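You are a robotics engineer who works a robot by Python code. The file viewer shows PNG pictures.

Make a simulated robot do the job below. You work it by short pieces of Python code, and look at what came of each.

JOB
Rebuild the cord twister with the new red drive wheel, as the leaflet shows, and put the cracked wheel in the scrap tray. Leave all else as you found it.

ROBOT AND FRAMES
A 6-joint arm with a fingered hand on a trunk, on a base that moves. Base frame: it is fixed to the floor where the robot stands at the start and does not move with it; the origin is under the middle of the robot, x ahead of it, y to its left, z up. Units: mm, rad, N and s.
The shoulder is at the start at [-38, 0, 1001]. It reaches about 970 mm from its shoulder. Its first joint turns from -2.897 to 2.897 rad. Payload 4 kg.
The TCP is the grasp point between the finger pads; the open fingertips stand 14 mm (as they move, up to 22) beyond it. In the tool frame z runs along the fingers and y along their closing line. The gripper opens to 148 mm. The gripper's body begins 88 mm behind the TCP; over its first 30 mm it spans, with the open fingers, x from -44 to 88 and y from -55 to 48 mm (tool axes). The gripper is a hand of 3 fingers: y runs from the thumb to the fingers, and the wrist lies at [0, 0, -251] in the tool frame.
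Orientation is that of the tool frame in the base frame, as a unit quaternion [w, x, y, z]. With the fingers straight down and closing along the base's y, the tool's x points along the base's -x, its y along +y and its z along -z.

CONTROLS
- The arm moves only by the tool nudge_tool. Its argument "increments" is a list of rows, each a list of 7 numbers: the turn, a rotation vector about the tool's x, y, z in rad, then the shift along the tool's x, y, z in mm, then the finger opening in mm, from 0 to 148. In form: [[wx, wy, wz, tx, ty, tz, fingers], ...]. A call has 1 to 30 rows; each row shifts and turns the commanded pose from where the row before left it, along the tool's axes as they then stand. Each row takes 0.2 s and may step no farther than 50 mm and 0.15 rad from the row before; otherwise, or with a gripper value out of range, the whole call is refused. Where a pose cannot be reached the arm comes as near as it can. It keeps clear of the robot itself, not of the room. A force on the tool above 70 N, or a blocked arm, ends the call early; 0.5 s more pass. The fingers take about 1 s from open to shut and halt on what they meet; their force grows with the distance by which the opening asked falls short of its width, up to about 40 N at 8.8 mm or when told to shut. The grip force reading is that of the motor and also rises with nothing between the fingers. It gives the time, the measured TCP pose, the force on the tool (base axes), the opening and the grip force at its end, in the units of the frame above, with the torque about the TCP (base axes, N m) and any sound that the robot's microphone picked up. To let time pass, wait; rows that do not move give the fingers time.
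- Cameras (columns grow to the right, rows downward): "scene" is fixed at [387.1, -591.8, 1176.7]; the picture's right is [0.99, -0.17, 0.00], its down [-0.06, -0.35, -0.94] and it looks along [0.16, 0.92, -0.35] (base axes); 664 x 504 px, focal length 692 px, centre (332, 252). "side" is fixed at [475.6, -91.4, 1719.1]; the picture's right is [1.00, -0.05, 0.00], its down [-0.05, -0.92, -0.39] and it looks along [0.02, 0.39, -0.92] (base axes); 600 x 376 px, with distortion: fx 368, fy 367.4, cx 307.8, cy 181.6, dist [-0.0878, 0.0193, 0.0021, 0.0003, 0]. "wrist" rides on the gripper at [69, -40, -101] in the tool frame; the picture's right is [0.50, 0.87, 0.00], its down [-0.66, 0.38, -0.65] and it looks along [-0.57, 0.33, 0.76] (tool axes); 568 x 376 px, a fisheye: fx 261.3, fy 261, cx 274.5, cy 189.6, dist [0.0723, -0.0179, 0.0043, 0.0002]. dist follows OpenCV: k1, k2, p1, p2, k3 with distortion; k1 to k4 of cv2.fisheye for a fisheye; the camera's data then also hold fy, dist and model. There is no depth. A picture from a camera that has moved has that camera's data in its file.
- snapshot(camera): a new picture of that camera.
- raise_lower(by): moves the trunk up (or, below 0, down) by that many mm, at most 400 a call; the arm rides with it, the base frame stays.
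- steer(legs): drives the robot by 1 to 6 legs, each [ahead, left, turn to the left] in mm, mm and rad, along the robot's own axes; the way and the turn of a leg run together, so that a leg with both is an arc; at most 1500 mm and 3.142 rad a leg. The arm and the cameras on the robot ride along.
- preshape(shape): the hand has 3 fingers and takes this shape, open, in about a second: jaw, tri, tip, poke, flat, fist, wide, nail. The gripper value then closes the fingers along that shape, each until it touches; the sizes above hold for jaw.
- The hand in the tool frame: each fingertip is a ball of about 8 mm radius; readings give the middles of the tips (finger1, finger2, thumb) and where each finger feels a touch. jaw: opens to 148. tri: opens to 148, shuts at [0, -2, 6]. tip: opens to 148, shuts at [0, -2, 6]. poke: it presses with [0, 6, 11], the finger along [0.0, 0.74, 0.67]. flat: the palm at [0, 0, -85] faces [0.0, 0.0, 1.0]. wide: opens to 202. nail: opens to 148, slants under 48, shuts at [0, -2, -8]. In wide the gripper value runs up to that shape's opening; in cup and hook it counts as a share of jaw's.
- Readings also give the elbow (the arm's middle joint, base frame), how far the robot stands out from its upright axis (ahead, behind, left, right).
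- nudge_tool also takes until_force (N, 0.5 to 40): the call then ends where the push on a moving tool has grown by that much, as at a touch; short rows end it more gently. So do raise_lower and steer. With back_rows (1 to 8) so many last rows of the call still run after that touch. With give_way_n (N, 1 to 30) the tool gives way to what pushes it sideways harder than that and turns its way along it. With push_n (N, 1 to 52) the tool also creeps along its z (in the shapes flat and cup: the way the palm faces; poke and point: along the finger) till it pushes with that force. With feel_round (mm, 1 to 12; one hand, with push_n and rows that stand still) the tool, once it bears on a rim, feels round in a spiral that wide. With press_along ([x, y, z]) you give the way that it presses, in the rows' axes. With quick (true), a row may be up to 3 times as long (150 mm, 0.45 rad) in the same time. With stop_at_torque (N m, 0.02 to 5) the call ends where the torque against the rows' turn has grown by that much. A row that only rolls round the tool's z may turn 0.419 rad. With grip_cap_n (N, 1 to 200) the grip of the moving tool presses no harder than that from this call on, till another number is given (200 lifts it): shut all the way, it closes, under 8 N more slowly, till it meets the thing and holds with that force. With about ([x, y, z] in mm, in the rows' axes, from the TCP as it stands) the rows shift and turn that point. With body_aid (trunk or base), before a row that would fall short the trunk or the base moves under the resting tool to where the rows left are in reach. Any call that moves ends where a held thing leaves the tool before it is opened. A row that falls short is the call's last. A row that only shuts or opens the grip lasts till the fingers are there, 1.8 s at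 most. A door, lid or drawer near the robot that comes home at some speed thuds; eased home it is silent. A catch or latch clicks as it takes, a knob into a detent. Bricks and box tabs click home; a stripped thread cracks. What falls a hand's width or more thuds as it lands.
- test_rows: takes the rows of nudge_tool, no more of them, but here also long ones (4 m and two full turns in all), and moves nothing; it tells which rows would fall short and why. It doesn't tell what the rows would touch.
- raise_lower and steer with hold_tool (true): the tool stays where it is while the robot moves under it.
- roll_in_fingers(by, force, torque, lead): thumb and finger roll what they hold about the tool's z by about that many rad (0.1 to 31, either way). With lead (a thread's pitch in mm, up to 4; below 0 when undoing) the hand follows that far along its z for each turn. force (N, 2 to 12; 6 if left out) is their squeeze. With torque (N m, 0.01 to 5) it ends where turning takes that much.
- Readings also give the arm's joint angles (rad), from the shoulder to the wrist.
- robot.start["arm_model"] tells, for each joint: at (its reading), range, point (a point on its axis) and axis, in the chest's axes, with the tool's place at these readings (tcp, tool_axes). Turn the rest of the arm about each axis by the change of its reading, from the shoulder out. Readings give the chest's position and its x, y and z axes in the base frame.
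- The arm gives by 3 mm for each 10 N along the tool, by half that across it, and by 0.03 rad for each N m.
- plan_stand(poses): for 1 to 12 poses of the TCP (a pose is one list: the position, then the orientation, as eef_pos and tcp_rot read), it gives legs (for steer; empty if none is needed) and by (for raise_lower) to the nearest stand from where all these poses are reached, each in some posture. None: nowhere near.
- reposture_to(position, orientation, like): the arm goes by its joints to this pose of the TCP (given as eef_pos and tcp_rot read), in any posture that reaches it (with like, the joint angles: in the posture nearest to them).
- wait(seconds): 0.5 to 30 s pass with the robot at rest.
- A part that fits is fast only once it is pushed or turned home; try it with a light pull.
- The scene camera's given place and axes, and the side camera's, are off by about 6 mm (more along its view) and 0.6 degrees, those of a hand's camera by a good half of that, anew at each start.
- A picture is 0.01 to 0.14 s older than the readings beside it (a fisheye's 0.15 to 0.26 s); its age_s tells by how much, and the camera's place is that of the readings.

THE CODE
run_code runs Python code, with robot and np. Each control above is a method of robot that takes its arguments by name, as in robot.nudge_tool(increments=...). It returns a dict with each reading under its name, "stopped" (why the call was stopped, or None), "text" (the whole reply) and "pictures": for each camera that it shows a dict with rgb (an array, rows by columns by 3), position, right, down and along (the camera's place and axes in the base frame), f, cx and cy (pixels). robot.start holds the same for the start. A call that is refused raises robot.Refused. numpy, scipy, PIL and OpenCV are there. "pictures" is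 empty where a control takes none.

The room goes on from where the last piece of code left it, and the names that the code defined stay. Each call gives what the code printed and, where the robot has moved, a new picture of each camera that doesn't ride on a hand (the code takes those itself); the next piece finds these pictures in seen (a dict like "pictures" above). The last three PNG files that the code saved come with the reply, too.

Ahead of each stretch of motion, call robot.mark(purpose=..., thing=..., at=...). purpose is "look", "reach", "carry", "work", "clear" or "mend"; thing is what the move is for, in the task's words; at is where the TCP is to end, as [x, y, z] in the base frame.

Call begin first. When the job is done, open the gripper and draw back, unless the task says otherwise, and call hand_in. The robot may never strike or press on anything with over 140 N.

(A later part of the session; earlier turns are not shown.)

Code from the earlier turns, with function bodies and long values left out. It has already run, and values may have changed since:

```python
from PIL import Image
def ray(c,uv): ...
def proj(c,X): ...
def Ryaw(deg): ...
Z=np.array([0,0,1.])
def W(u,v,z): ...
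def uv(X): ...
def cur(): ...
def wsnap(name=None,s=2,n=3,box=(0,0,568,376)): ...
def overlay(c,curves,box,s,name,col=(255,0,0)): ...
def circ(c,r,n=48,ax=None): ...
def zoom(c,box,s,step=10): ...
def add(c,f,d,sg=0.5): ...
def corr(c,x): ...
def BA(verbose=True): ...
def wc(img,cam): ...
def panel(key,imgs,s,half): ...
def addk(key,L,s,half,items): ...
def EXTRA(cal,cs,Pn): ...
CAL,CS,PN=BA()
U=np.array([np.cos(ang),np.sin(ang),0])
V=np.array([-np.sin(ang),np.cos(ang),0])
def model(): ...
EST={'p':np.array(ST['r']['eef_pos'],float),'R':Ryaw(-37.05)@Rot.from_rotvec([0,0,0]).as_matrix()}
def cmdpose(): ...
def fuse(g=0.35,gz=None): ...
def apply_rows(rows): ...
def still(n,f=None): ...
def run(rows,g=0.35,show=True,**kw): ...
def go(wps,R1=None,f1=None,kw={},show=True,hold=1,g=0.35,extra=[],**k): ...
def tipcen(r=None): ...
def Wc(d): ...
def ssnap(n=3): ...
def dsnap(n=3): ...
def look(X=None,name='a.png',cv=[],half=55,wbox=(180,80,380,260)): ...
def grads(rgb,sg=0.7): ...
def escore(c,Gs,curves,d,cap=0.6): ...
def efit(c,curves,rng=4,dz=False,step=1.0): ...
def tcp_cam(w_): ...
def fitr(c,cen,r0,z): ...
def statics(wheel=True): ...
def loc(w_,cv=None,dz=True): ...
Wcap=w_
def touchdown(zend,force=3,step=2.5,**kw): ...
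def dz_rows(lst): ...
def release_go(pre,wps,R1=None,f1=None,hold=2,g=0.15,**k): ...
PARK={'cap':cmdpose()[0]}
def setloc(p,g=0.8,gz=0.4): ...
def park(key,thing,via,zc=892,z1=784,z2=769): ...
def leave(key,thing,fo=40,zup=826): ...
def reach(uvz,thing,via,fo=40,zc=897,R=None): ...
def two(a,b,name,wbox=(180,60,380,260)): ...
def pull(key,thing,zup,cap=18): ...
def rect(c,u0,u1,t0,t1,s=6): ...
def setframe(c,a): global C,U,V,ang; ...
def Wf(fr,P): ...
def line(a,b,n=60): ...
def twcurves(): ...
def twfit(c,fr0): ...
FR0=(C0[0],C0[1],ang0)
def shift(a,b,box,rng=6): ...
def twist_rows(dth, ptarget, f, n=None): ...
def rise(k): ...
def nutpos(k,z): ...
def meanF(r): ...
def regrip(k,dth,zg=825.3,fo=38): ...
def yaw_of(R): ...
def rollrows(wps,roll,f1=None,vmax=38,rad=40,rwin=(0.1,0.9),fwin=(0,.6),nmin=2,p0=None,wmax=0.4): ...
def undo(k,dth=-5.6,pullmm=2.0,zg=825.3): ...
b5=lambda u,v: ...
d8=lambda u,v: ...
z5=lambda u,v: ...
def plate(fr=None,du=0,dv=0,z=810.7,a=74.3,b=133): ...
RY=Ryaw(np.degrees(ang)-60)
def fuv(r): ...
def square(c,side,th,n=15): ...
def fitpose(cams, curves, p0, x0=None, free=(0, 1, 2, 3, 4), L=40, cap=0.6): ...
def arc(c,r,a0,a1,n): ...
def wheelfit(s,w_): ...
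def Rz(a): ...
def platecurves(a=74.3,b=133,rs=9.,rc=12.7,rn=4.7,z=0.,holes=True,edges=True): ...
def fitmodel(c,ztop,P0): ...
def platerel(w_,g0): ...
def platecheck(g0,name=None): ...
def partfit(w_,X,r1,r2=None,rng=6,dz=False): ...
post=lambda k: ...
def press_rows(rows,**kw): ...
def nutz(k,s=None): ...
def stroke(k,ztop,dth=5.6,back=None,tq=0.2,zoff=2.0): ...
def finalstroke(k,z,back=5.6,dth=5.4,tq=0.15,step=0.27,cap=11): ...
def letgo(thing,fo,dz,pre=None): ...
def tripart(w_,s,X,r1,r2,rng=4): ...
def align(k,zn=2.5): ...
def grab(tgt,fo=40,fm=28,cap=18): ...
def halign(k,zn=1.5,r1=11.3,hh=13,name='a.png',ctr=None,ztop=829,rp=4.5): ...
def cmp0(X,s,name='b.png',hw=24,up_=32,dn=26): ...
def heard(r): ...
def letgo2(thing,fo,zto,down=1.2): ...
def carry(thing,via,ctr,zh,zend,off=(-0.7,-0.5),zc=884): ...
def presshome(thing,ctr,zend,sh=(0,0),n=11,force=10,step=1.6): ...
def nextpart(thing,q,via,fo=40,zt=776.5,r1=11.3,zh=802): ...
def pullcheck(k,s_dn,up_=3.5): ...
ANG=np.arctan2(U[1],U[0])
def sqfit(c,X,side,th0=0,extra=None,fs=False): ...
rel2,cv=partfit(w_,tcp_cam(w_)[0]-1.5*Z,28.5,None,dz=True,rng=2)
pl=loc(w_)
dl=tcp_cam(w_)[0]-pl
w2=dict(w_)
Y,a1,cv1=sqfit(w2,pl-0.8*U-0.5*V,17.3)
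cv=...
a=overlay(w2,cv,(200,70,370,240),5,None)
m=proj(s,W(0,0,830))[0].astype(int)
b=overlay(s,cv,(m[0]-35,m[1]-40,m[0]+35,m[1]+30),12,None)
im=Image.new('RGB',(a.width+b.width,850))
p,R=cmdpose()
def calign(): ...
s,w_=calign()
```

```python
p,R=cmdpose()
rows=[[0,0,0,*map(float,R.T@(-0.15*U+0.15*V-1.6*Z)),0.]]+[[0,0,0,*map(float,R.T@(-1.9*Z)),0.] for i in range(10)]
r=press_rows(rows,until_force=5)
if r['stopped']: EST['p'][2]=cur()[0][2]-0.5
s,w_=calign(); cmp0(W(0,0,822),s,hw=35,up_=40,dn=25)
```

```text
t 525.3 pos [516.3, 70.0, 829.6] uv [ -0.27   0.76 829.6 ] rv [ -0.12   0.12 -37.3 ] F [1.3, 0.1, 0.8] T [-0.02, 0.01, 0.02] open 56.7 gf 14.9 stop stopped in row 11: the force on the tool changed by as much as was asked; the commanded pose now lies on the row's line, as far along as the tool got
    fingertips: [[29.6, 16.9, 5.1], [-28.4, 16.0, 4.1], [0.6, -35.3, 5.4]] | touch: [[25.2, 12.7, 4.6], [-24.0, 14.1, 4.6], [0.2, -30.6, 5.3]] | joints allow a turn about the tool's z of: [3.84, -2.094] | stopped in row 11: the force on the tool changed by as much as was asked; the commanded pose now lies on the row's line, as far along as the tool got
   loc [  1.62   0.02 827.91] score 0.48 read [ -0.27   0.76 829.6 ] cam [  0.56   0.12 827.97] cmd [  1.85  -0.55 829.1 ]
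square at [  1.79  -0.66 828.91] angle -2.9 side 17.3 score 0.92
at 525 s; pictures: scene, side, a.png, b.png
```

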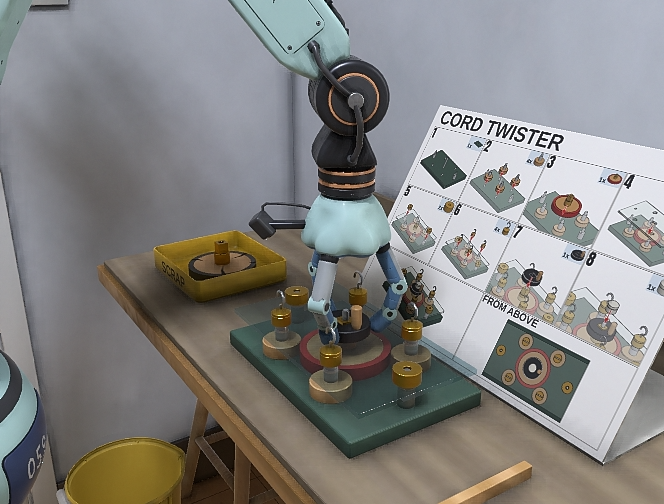

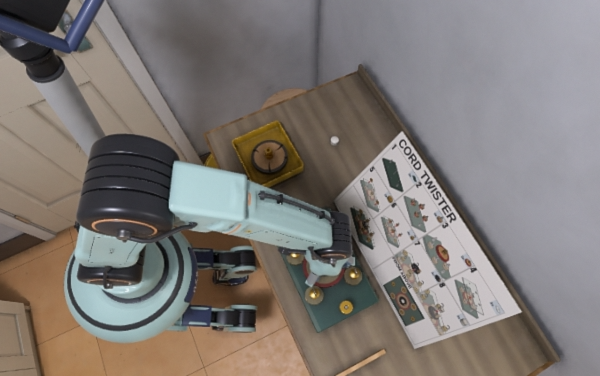

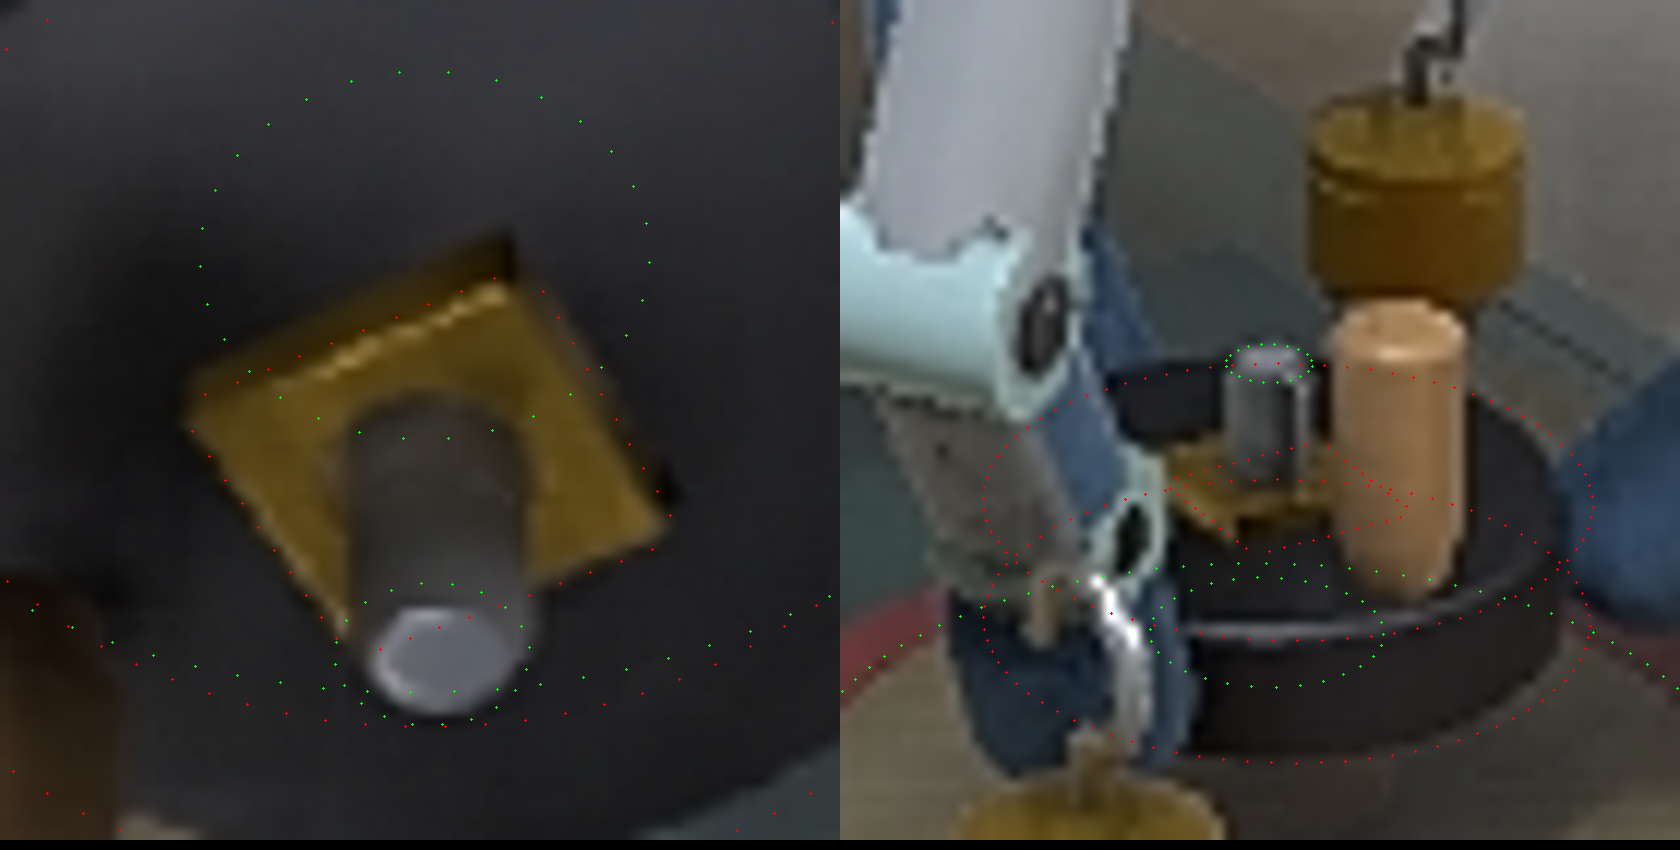

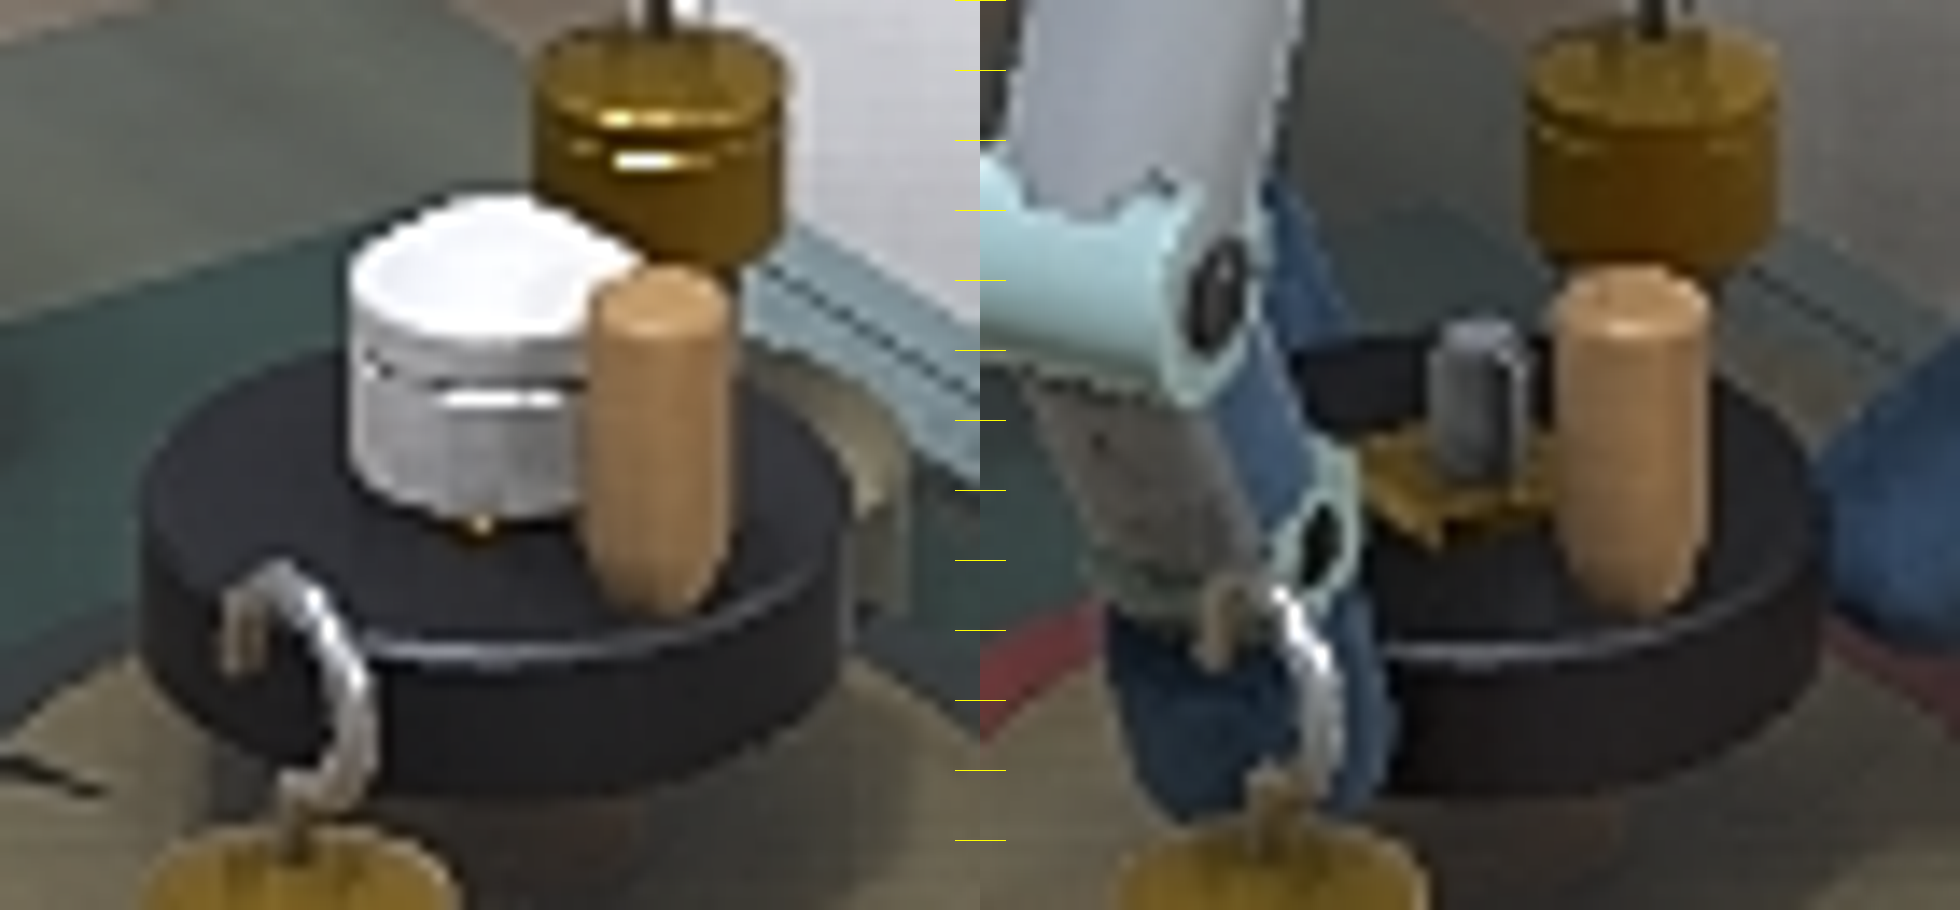

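```python
EST['p']=W(1.3,-0.1,828.6)
p,R=cmdpose(); t=np.array([p[0],p[1],876]); robot.mark(purpose='clear',thing='black crank',at=t.tolist())
release_go([(0,60),(0,67)],[t],None,67,hold=0,g=0,vmax=25)
s,w_,rel=nextpart('white cap',uv(PARK['cap'])+np.array([1.5,0,0]),[(55,215)],fo=40,zt=776,r1=11.5)
cmp0(W(0,0,822),s,hw=35,up_=40,dn=25)
zoom(Wcap,(200,90,370,250),5).save('c.png')
```

```text
t 527.1 pos [519.5, 71.1, 877.5] uv [  3.1    0.54 877.5 ] rv [  0.     0.12 -37.3 ] F [-0.1, 0.5, 0.1] T [0.02, 0.02, 0.0] open 66.0 gf 0.0 stop None
    fingertips: [[35.9, 20.4, 5.8], [-35.6, 21.1, 6.1], [-0.3, -40.9, 6.7]] | joints allow a turn about the tool's z of: [3.84, -2.094]
    read-cmd [1.42 1.28 1.5 ] rows 4
t 530.5 pos [573.4, 434.8, 803.3] uv [193.29 315.2  803.3 ] rv [  0.     0.12 -37.3 ] F [0.1, 0.1, -0.5] T [-0.01, 0.01, -0.01] open 41.3 gf 0.2 stop None
    mean force: [0.11, -0.08, -0.08] | fingertips: [[24.8, 14.1, 6.1], [-26.1, 13.9, 6.1], [0.4, -27.8, 5.6]] | joints allow a turn about the tool's z of: [3.142, -2.793]
    read-cmd [-2.55 -1.13  1.3 ] rows 17
part [194.71 312.7  776.  ] score 0.95 rel uv [  0.64  -1.39 -26.77] tool [-1.57 -0.12 26.76] tcpcam [194.07 314.08 802.77] cmd [196.08 315.25 802.  ]
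at 531 s; pictures: scene, side, a.png, b.png, c.png
```

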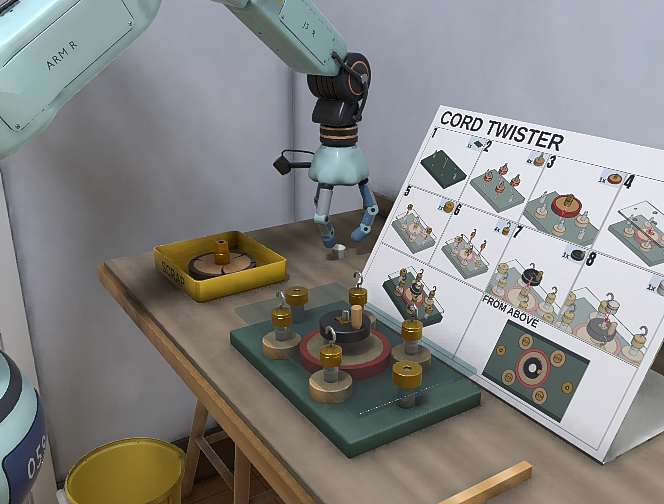

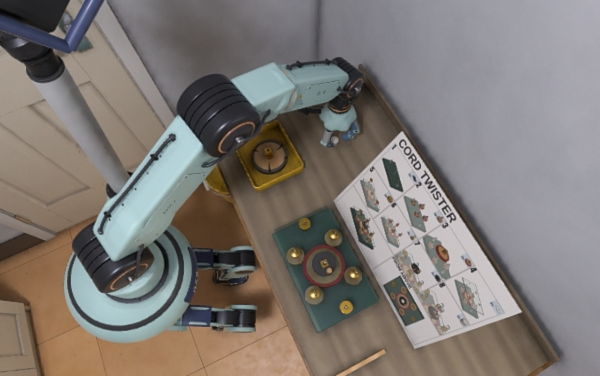

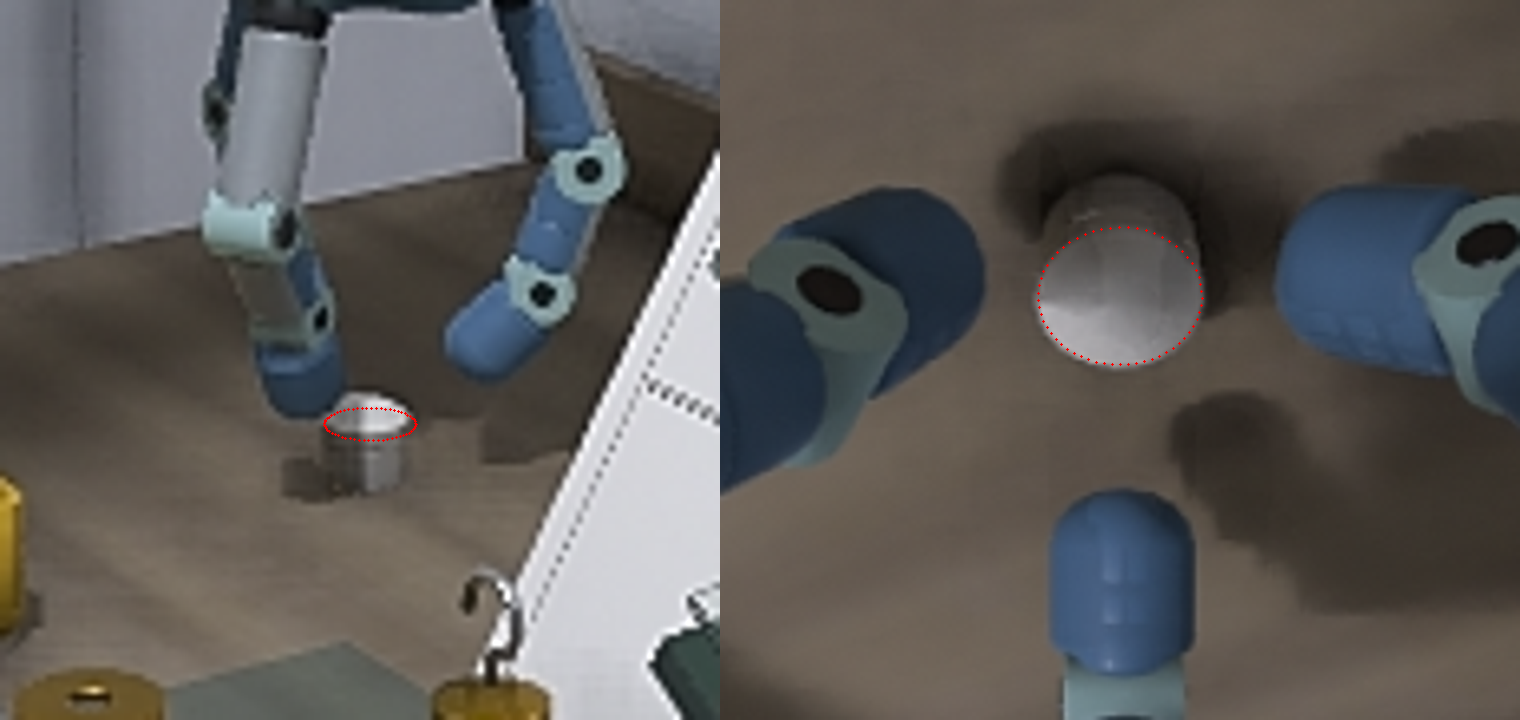

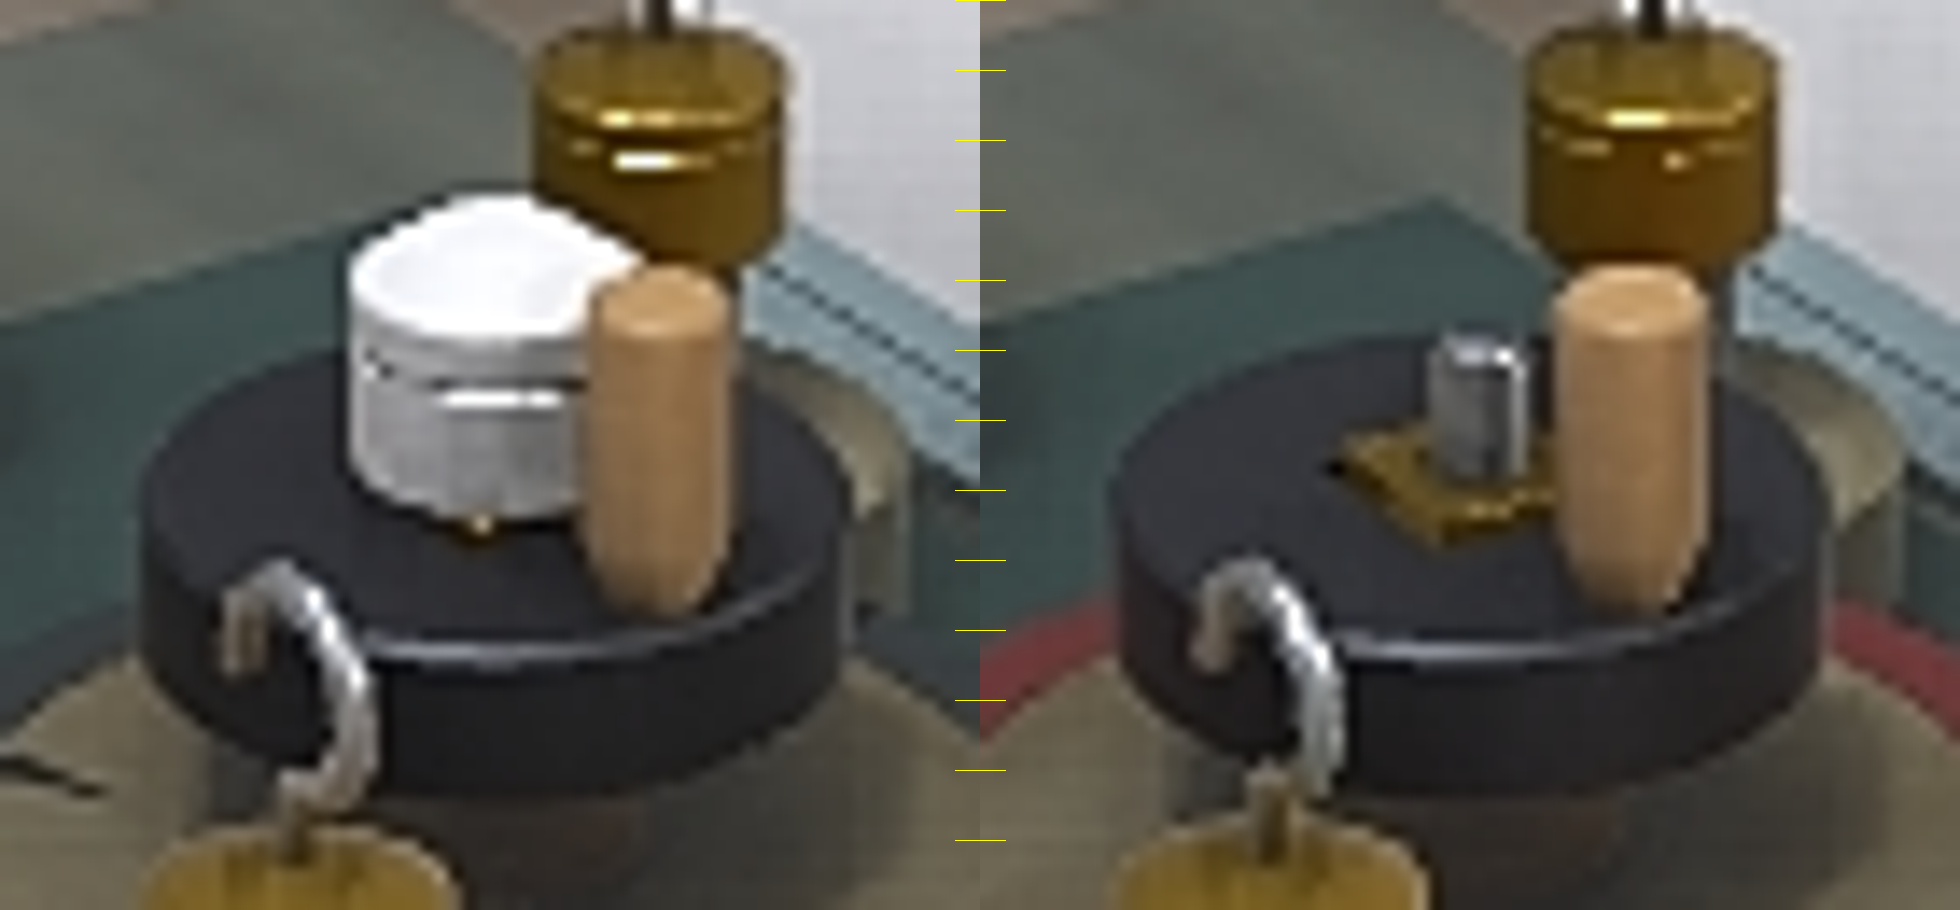

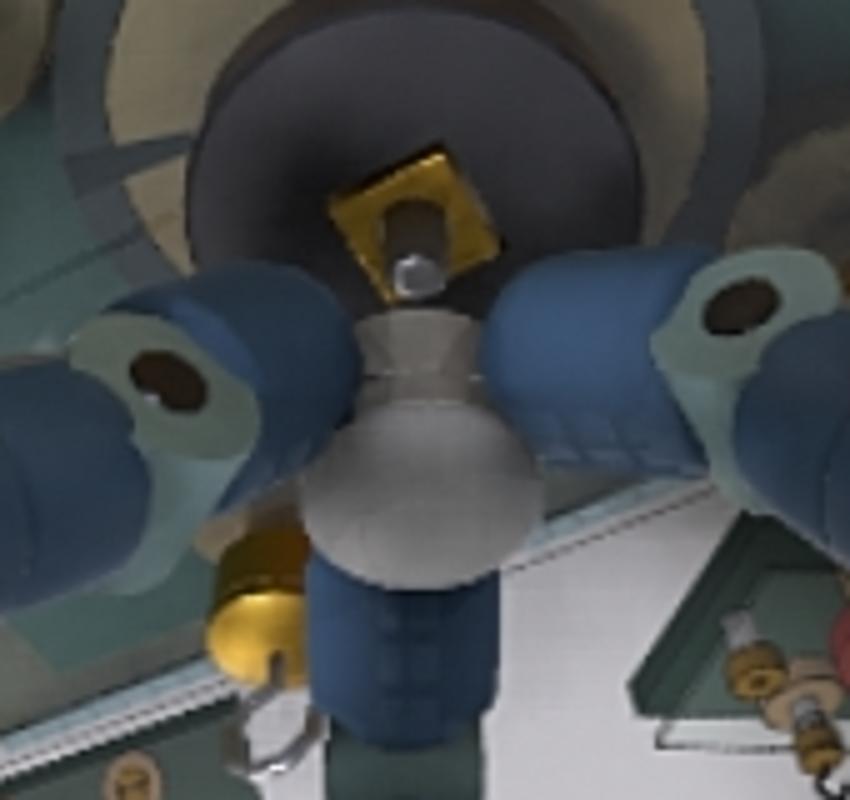

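```python
p,R=cmdpose()
r=grab(p-0.3*U-1.0*V-25.4*Z,cap=16)
w_=Wc(wsnap()); rel2,cv=partfit(w_,tcp_cam(w_)[0],11.5,None,dz=True,rng=2); print(tipcen())
def capalign(zn=-0.5):
    s=ssnap(); w_=Wc(wsnap()); pl=loc(w_); dl=tcp_cam(w_)[0]-pl
    w2=dict(w_); w2['position']=w_['position']-dl
    X=pl-zn*Z
    d,sc=efit(w2,[circ(X,11.5,60)],rng=2,dz=False); o,dr=ray(w2,proj(w2,X+d)[0]); dr=dr/abs(dr[2])
    Gs=grads(s['rgb']); sc2,t=max((escore(s,Gs,[circ(X+d+dr*t,11.5,60),circ(X+d+dr*t-14.5*Z,11.5,60)],np.zeros(3)),t) for t in np.arange(-4,4.01,0.1))
    Y=X+d+dr*t; print('wrist',uv(X+d),round(sc,2),'with scene',uv(Y),round(sc2,2))
    cv=[circ(Y,11.5,60),circ(Y-14.5*Z,11.5,60),line(Y+5*Z,Y-20*Z,20)]+[(c,(0,255,0)) for c in [circ(W(0,0,843),4,20),line(W(0,0,830),W(0,0,870),20),circ(W(0,0,829.5),28.5,60)]+square(W(0,0,831),16,ANG)]
    a=overlay(w2,cv,(240,100,330,215),7.2,None); m=proj(s,W(0,0,843))[0].astype(int)
    b=overlay(s,cv,(m[0]-30,m[1]-32,m[0]+30,m[1]+28),14,None)
    im=Image.new('RGB',(a.width+b.width,840)); im.paste(a,(0,0)); im.paste(b,(a.width,0)); im.save('a.png'); return s,w_
if len(r.get('touch',[]))==3 and r['opening']>15:
    r=carry('white cap',[(55,215)],(0,0),862,847,off=(1.2,-0.5),zc=895)
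    s,w_=capalign()
```

```text
t 533.3 pos [574.6, 434.4, 776.7] uv [194.24 314.36 776.7 ] rv [  0.     0.12 -37.3 ] F [-0.2, -0.9, 0.4] T [0.01, 0.01, 0.05] open 28.3 gf 16.0 stop None
    mean force: [0.0, 0.11, 0.12] | fingertips: [[13.8, 7.7, 3.1], [-14.0, 8.2, 2.9], [-0.1, -17.9, 3.6]] | touch: [[11.3, 4.6, 2.8], [-9.0, 5.2, 3.3], [-0.2, -13.6, 3.8]] | joints allow a turn about the tool's z of: [3.142, -2.793]
    read-cmd [-1.46 -0.49  0.1 ] rows 10
part [194.01 314.94 777.42] score 0.97 rel uv [-0.86 -0.68  2.02] tool [-0.16 -1.08 -2.02] tcpcam [194.87 315.62 775.41] cmd [195.78 314.25 776.6 ]
(array([-0.27, -1.24, 16.66]), array([193.3 , 313.52, 773.5 ]))
t 537.8 pos [516.2, 70.6, 863.6] uv [ -0.13   1.35 863.6 ] rv [  0.     0.12 -37.3 ] F [0.4, 0.5, 0.1] T [0.0, 0.04, 0.02] open 28.4 gf 15.5 stop None
    mean force: [0.13, -0.21, -0.13] | fingertips: [[13.8, 7.7, 3.1], [-14.0, 8.2, 2.9], [-0.1, -17.9, 3.6]] | touch: [[10.0, 4.2, 2.9], [-9.4, 4.7, 2.1], [-0.6, -13.2, 4.1]] | joints allow a turn about the tool's z of: [3.84, -2.094]
    read-cmd [-1.94  1.19  1.6 ] rows 22
   loc [  2.06  -0.14 861.75] score 0.59 read [ -0.13   1.35 863.6 ] cam [  1.25  -0.78 862.3 ] cmd [  1.2  -0.5 862. ]
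wrist [  2.06  -1.71 862.25] 0.88 with scene [  0.39  -0.81 864.55] 0.71
at 538 s; pictures: scene, side, a.png
```

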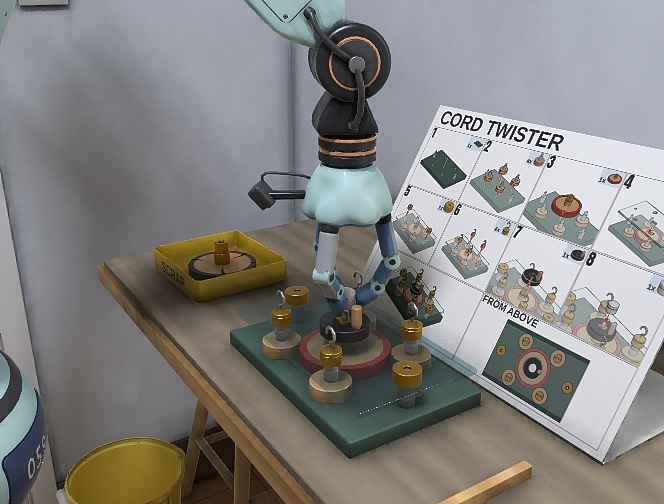

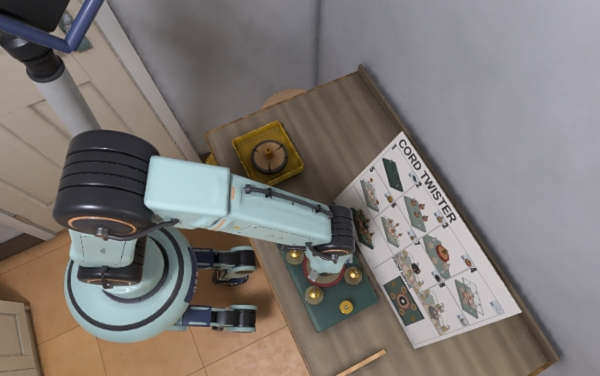

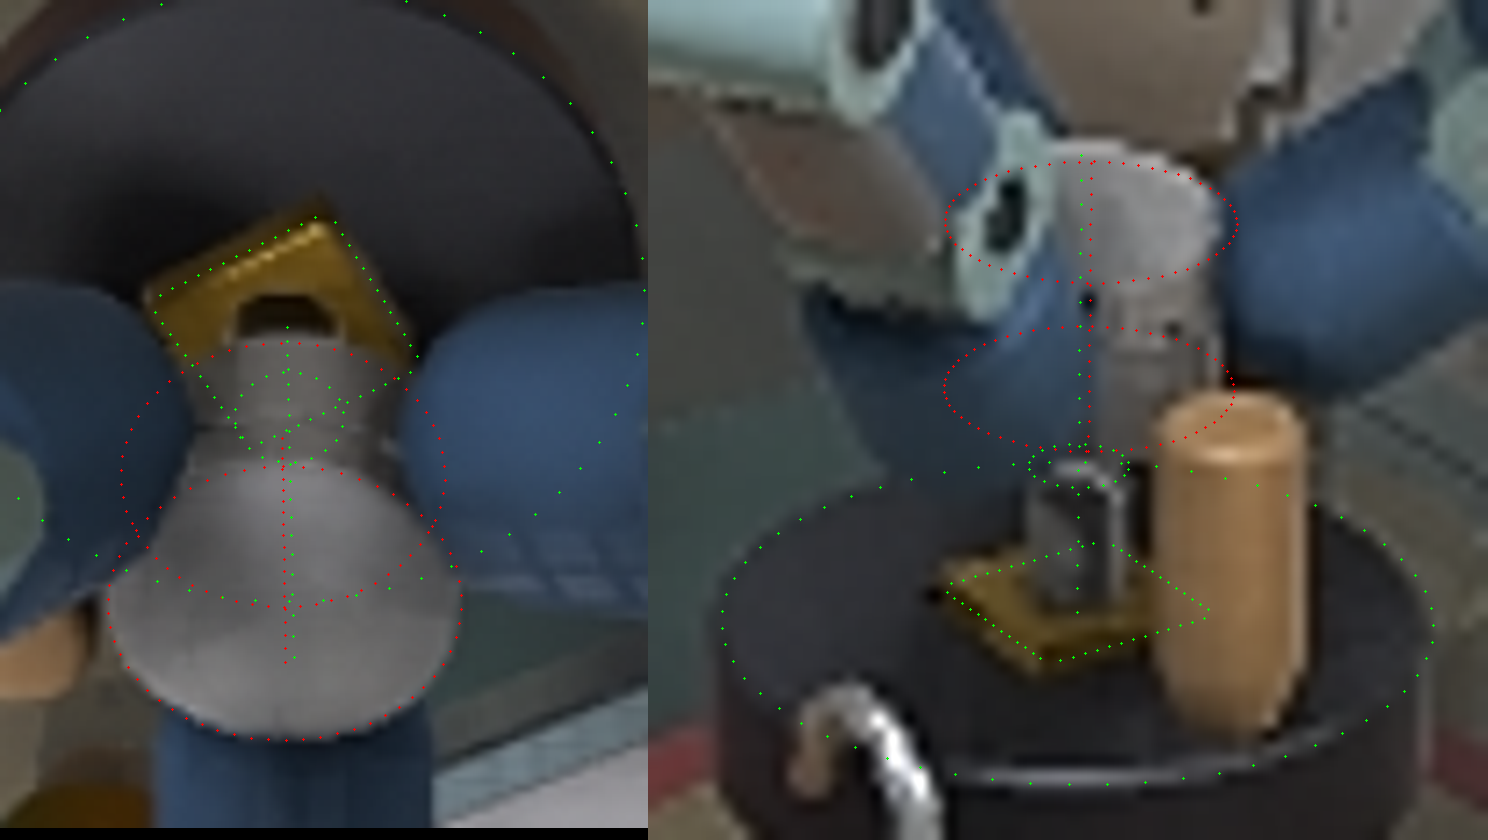

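```python
r=presshome('white cap',(0,0),846,(0.2,0.3),n=14)
s,w_=capalign(); cmp0(W(0,0,822),s,hw=35,up_=40,dn=25); s_dn=s
```

```text
t 541.4 pos [516.9, 70.1, 844.9] uv [  0.32   0.62 844.9 ] rv [ -0.12   0.   -37.3 ] F [0.8, -0.5, 3.5] T [-0.02, 0.01, -0.04] open 27.7 gf 16.2 stop stopped in row 15: the force on the tool changed by as much as was asked; the commanded pose now lies on the row's line, as far along as the tool got
    fingertips: [[13.8, 7.7, 3.1], [-14.0, 8.2, 2.9], [0.0, -16.8, 2.9]] | touch: [[9.4, 4.7, 2.8], [-9.8, 6.8, 2.3], [0.0, -11.5, 2.5]] | joints allow a turn about the tool's z of: [3.84, -2.094] | heard: snap | stopped in row 15: the force on the tool changed by as much as was asked; the commanded pose now lies on the row's line, as far along as the tool got
   loc [  1.83  -0.31 845.15] score 0.59 read [  0.32   0.62 844.9 ] cam [  1.1    0.76 844.94] cmd [  1.4  -0.2 843.9]
wrist [  2.94  -1.47 845.65] 0.96 with scene [ -0.01   0.08 849.65] 0.68
at 541 s; pictures: scene, side, a.png, b.png
```

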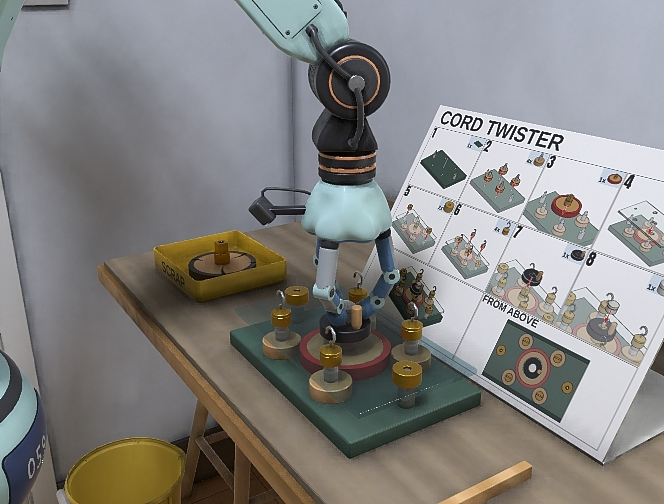

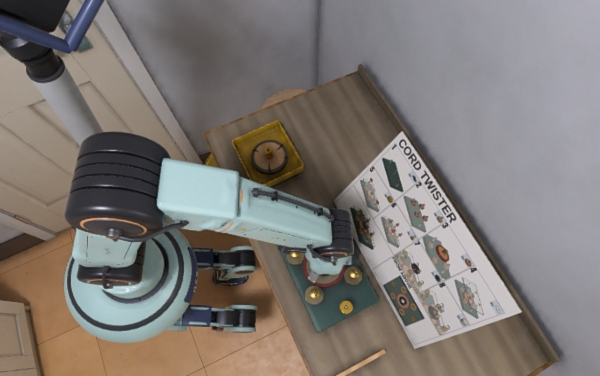

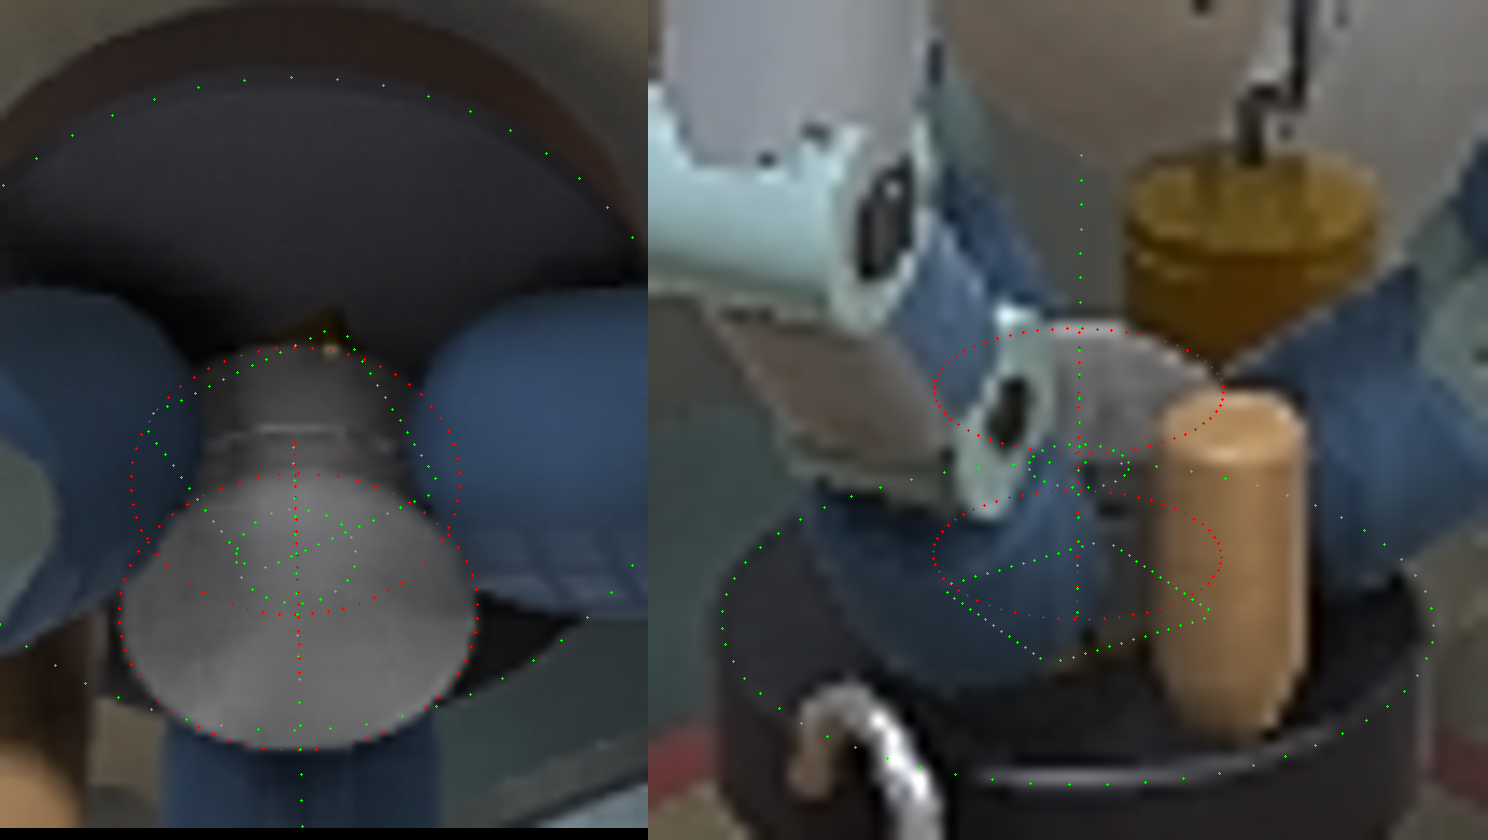

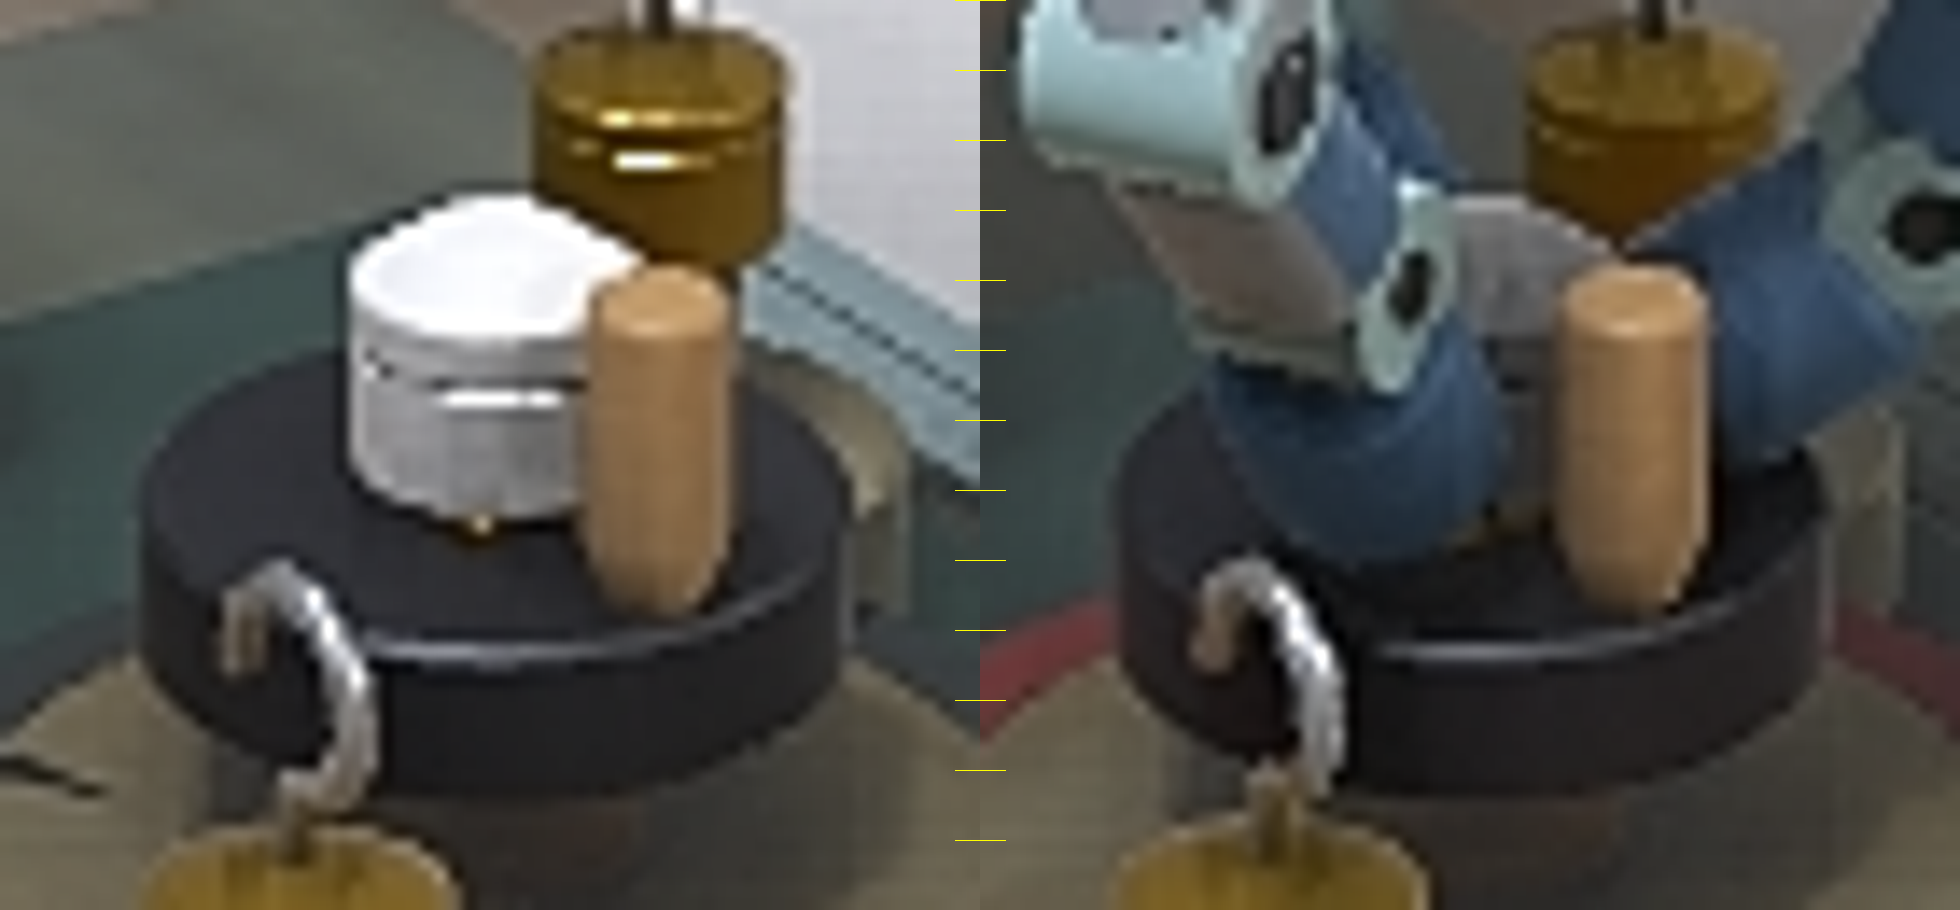

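```python
r=run(dz_rows([(0.8,0)]*3)+still(3,0),g=0)
print(meanF(r),heard(r))
s=ssnap(); cmp0(W(0,0,822),s,hw=35,up_=40,dn=25)
```

```text
t 542.6 pos [517.2, 69.1, 846.6] uv [  0.21  -0.42 846.6 ] rv [ -0.12   0.12 -37.3 ] F [-0.2, 1.2, -1.3] T [-0.02, -0.01, -0.03] open 27.4 gf 15.7 stop None
    mean force: [0.0, 0.35, -2.3] | fingertips: [[13.7, 9.1, 4.6], [-14.0, 8.2, 2.9], [0.0, -17.0, 4.1]] | touch: [[10.5, 5.2, 3.1], [-10.6, 6.1, 3.1], [-0.2, -12.1, 2.7]] | joints allow a turn about the tool's z of: [3.84, -2.094]
    read-cmd [-1.01 -0.66  0.3 ] rows 6
[ 0.    0.35 -2.3 ] []
at 543 s; pictures: scene, side, b.png
```

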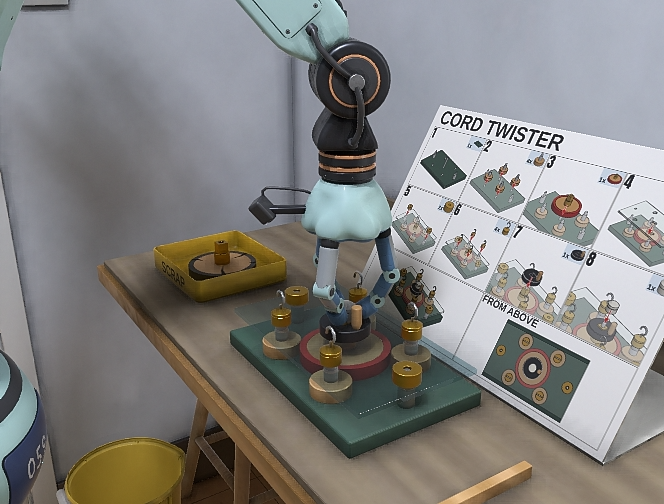

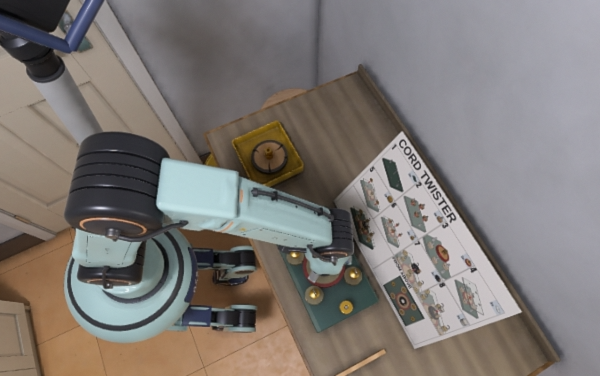

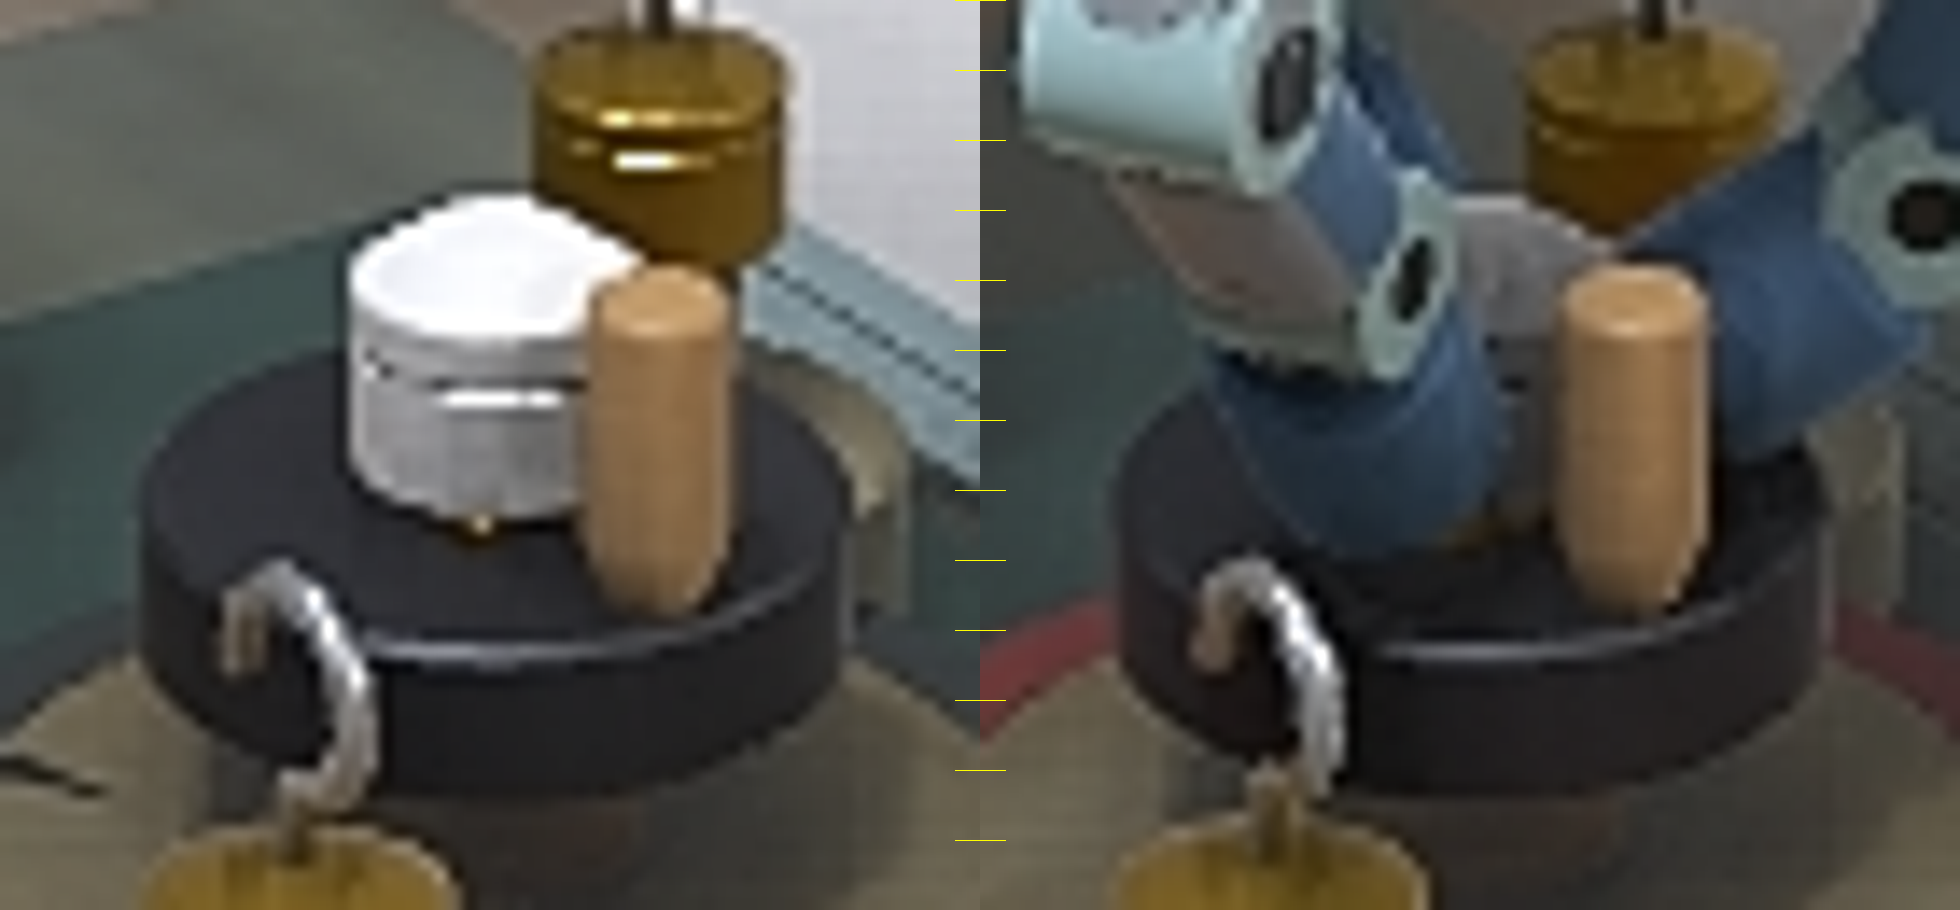

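```python
p,R=cmdpose(); end=W(-70,10,975)
robot.mark(purpose='clear',thing='white cap',at=end.tolist())
r=release_go([(-0.6,0),(0,28),(0,38)],[np.array([p[0],p[1],915]),end],RY,90,hold=2,g=0,vmax=32,rad=30,fwin=(0.4,1))
s=ssnap(); d=dsnap()
box=(130,200,500,470)
A=zoom(CS['S'],box,2.6); B=zoom(s,box,2.6); im=Image.new('RGB',(A.width*2,A.height)); im.paste(A,(0,0)); im.paste(B,(A.width,0)); im.save('a.png')
A=zoom(CS['S'],(255,265,445,420),5); B=zoom(s,(255,265,445,420),5); im=Image.new('RGB',(A.width*2,A.height)); im.paste(A,(0,0)); im.paste(B,(A.width,0)); im.save('b.png')
zoom(s,(410,100,664,460),4).save('c.png')
print(twfit(s,FR0),twfit(CS['S'],FR0))
```

```text
t 545.5 pos [447.4, 53.0, 976.1] uv [-70.39  11.69 976.1 ] rv [  0.    0.  -37.3] F [-0.3, 0.6, -1.0] T [0.0, 0.0, 0.01] open 89.6 gf 0.1 stop None
    mean force: [0.12, 0.05, 0.27] | fingertips: [[45.7, 25.4, 5.2], [-45.9, 25.5, 5.4], [1.0, -52.5, 5.9]] | joints allow a turn about the tool's z of: [4.014, -1.92]
    read-cmd [-1.01  1.4   1.1 ] rows 12
(array([-0.1 ,  0.28, -0.59]), np.float64(0.8230521330532771)) (array([-0.43, -0.6 , -0.01]), np.float64(0.8327276350642907))
at 546 s; pictures: scene, side, a.png, b.png, c.png
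```

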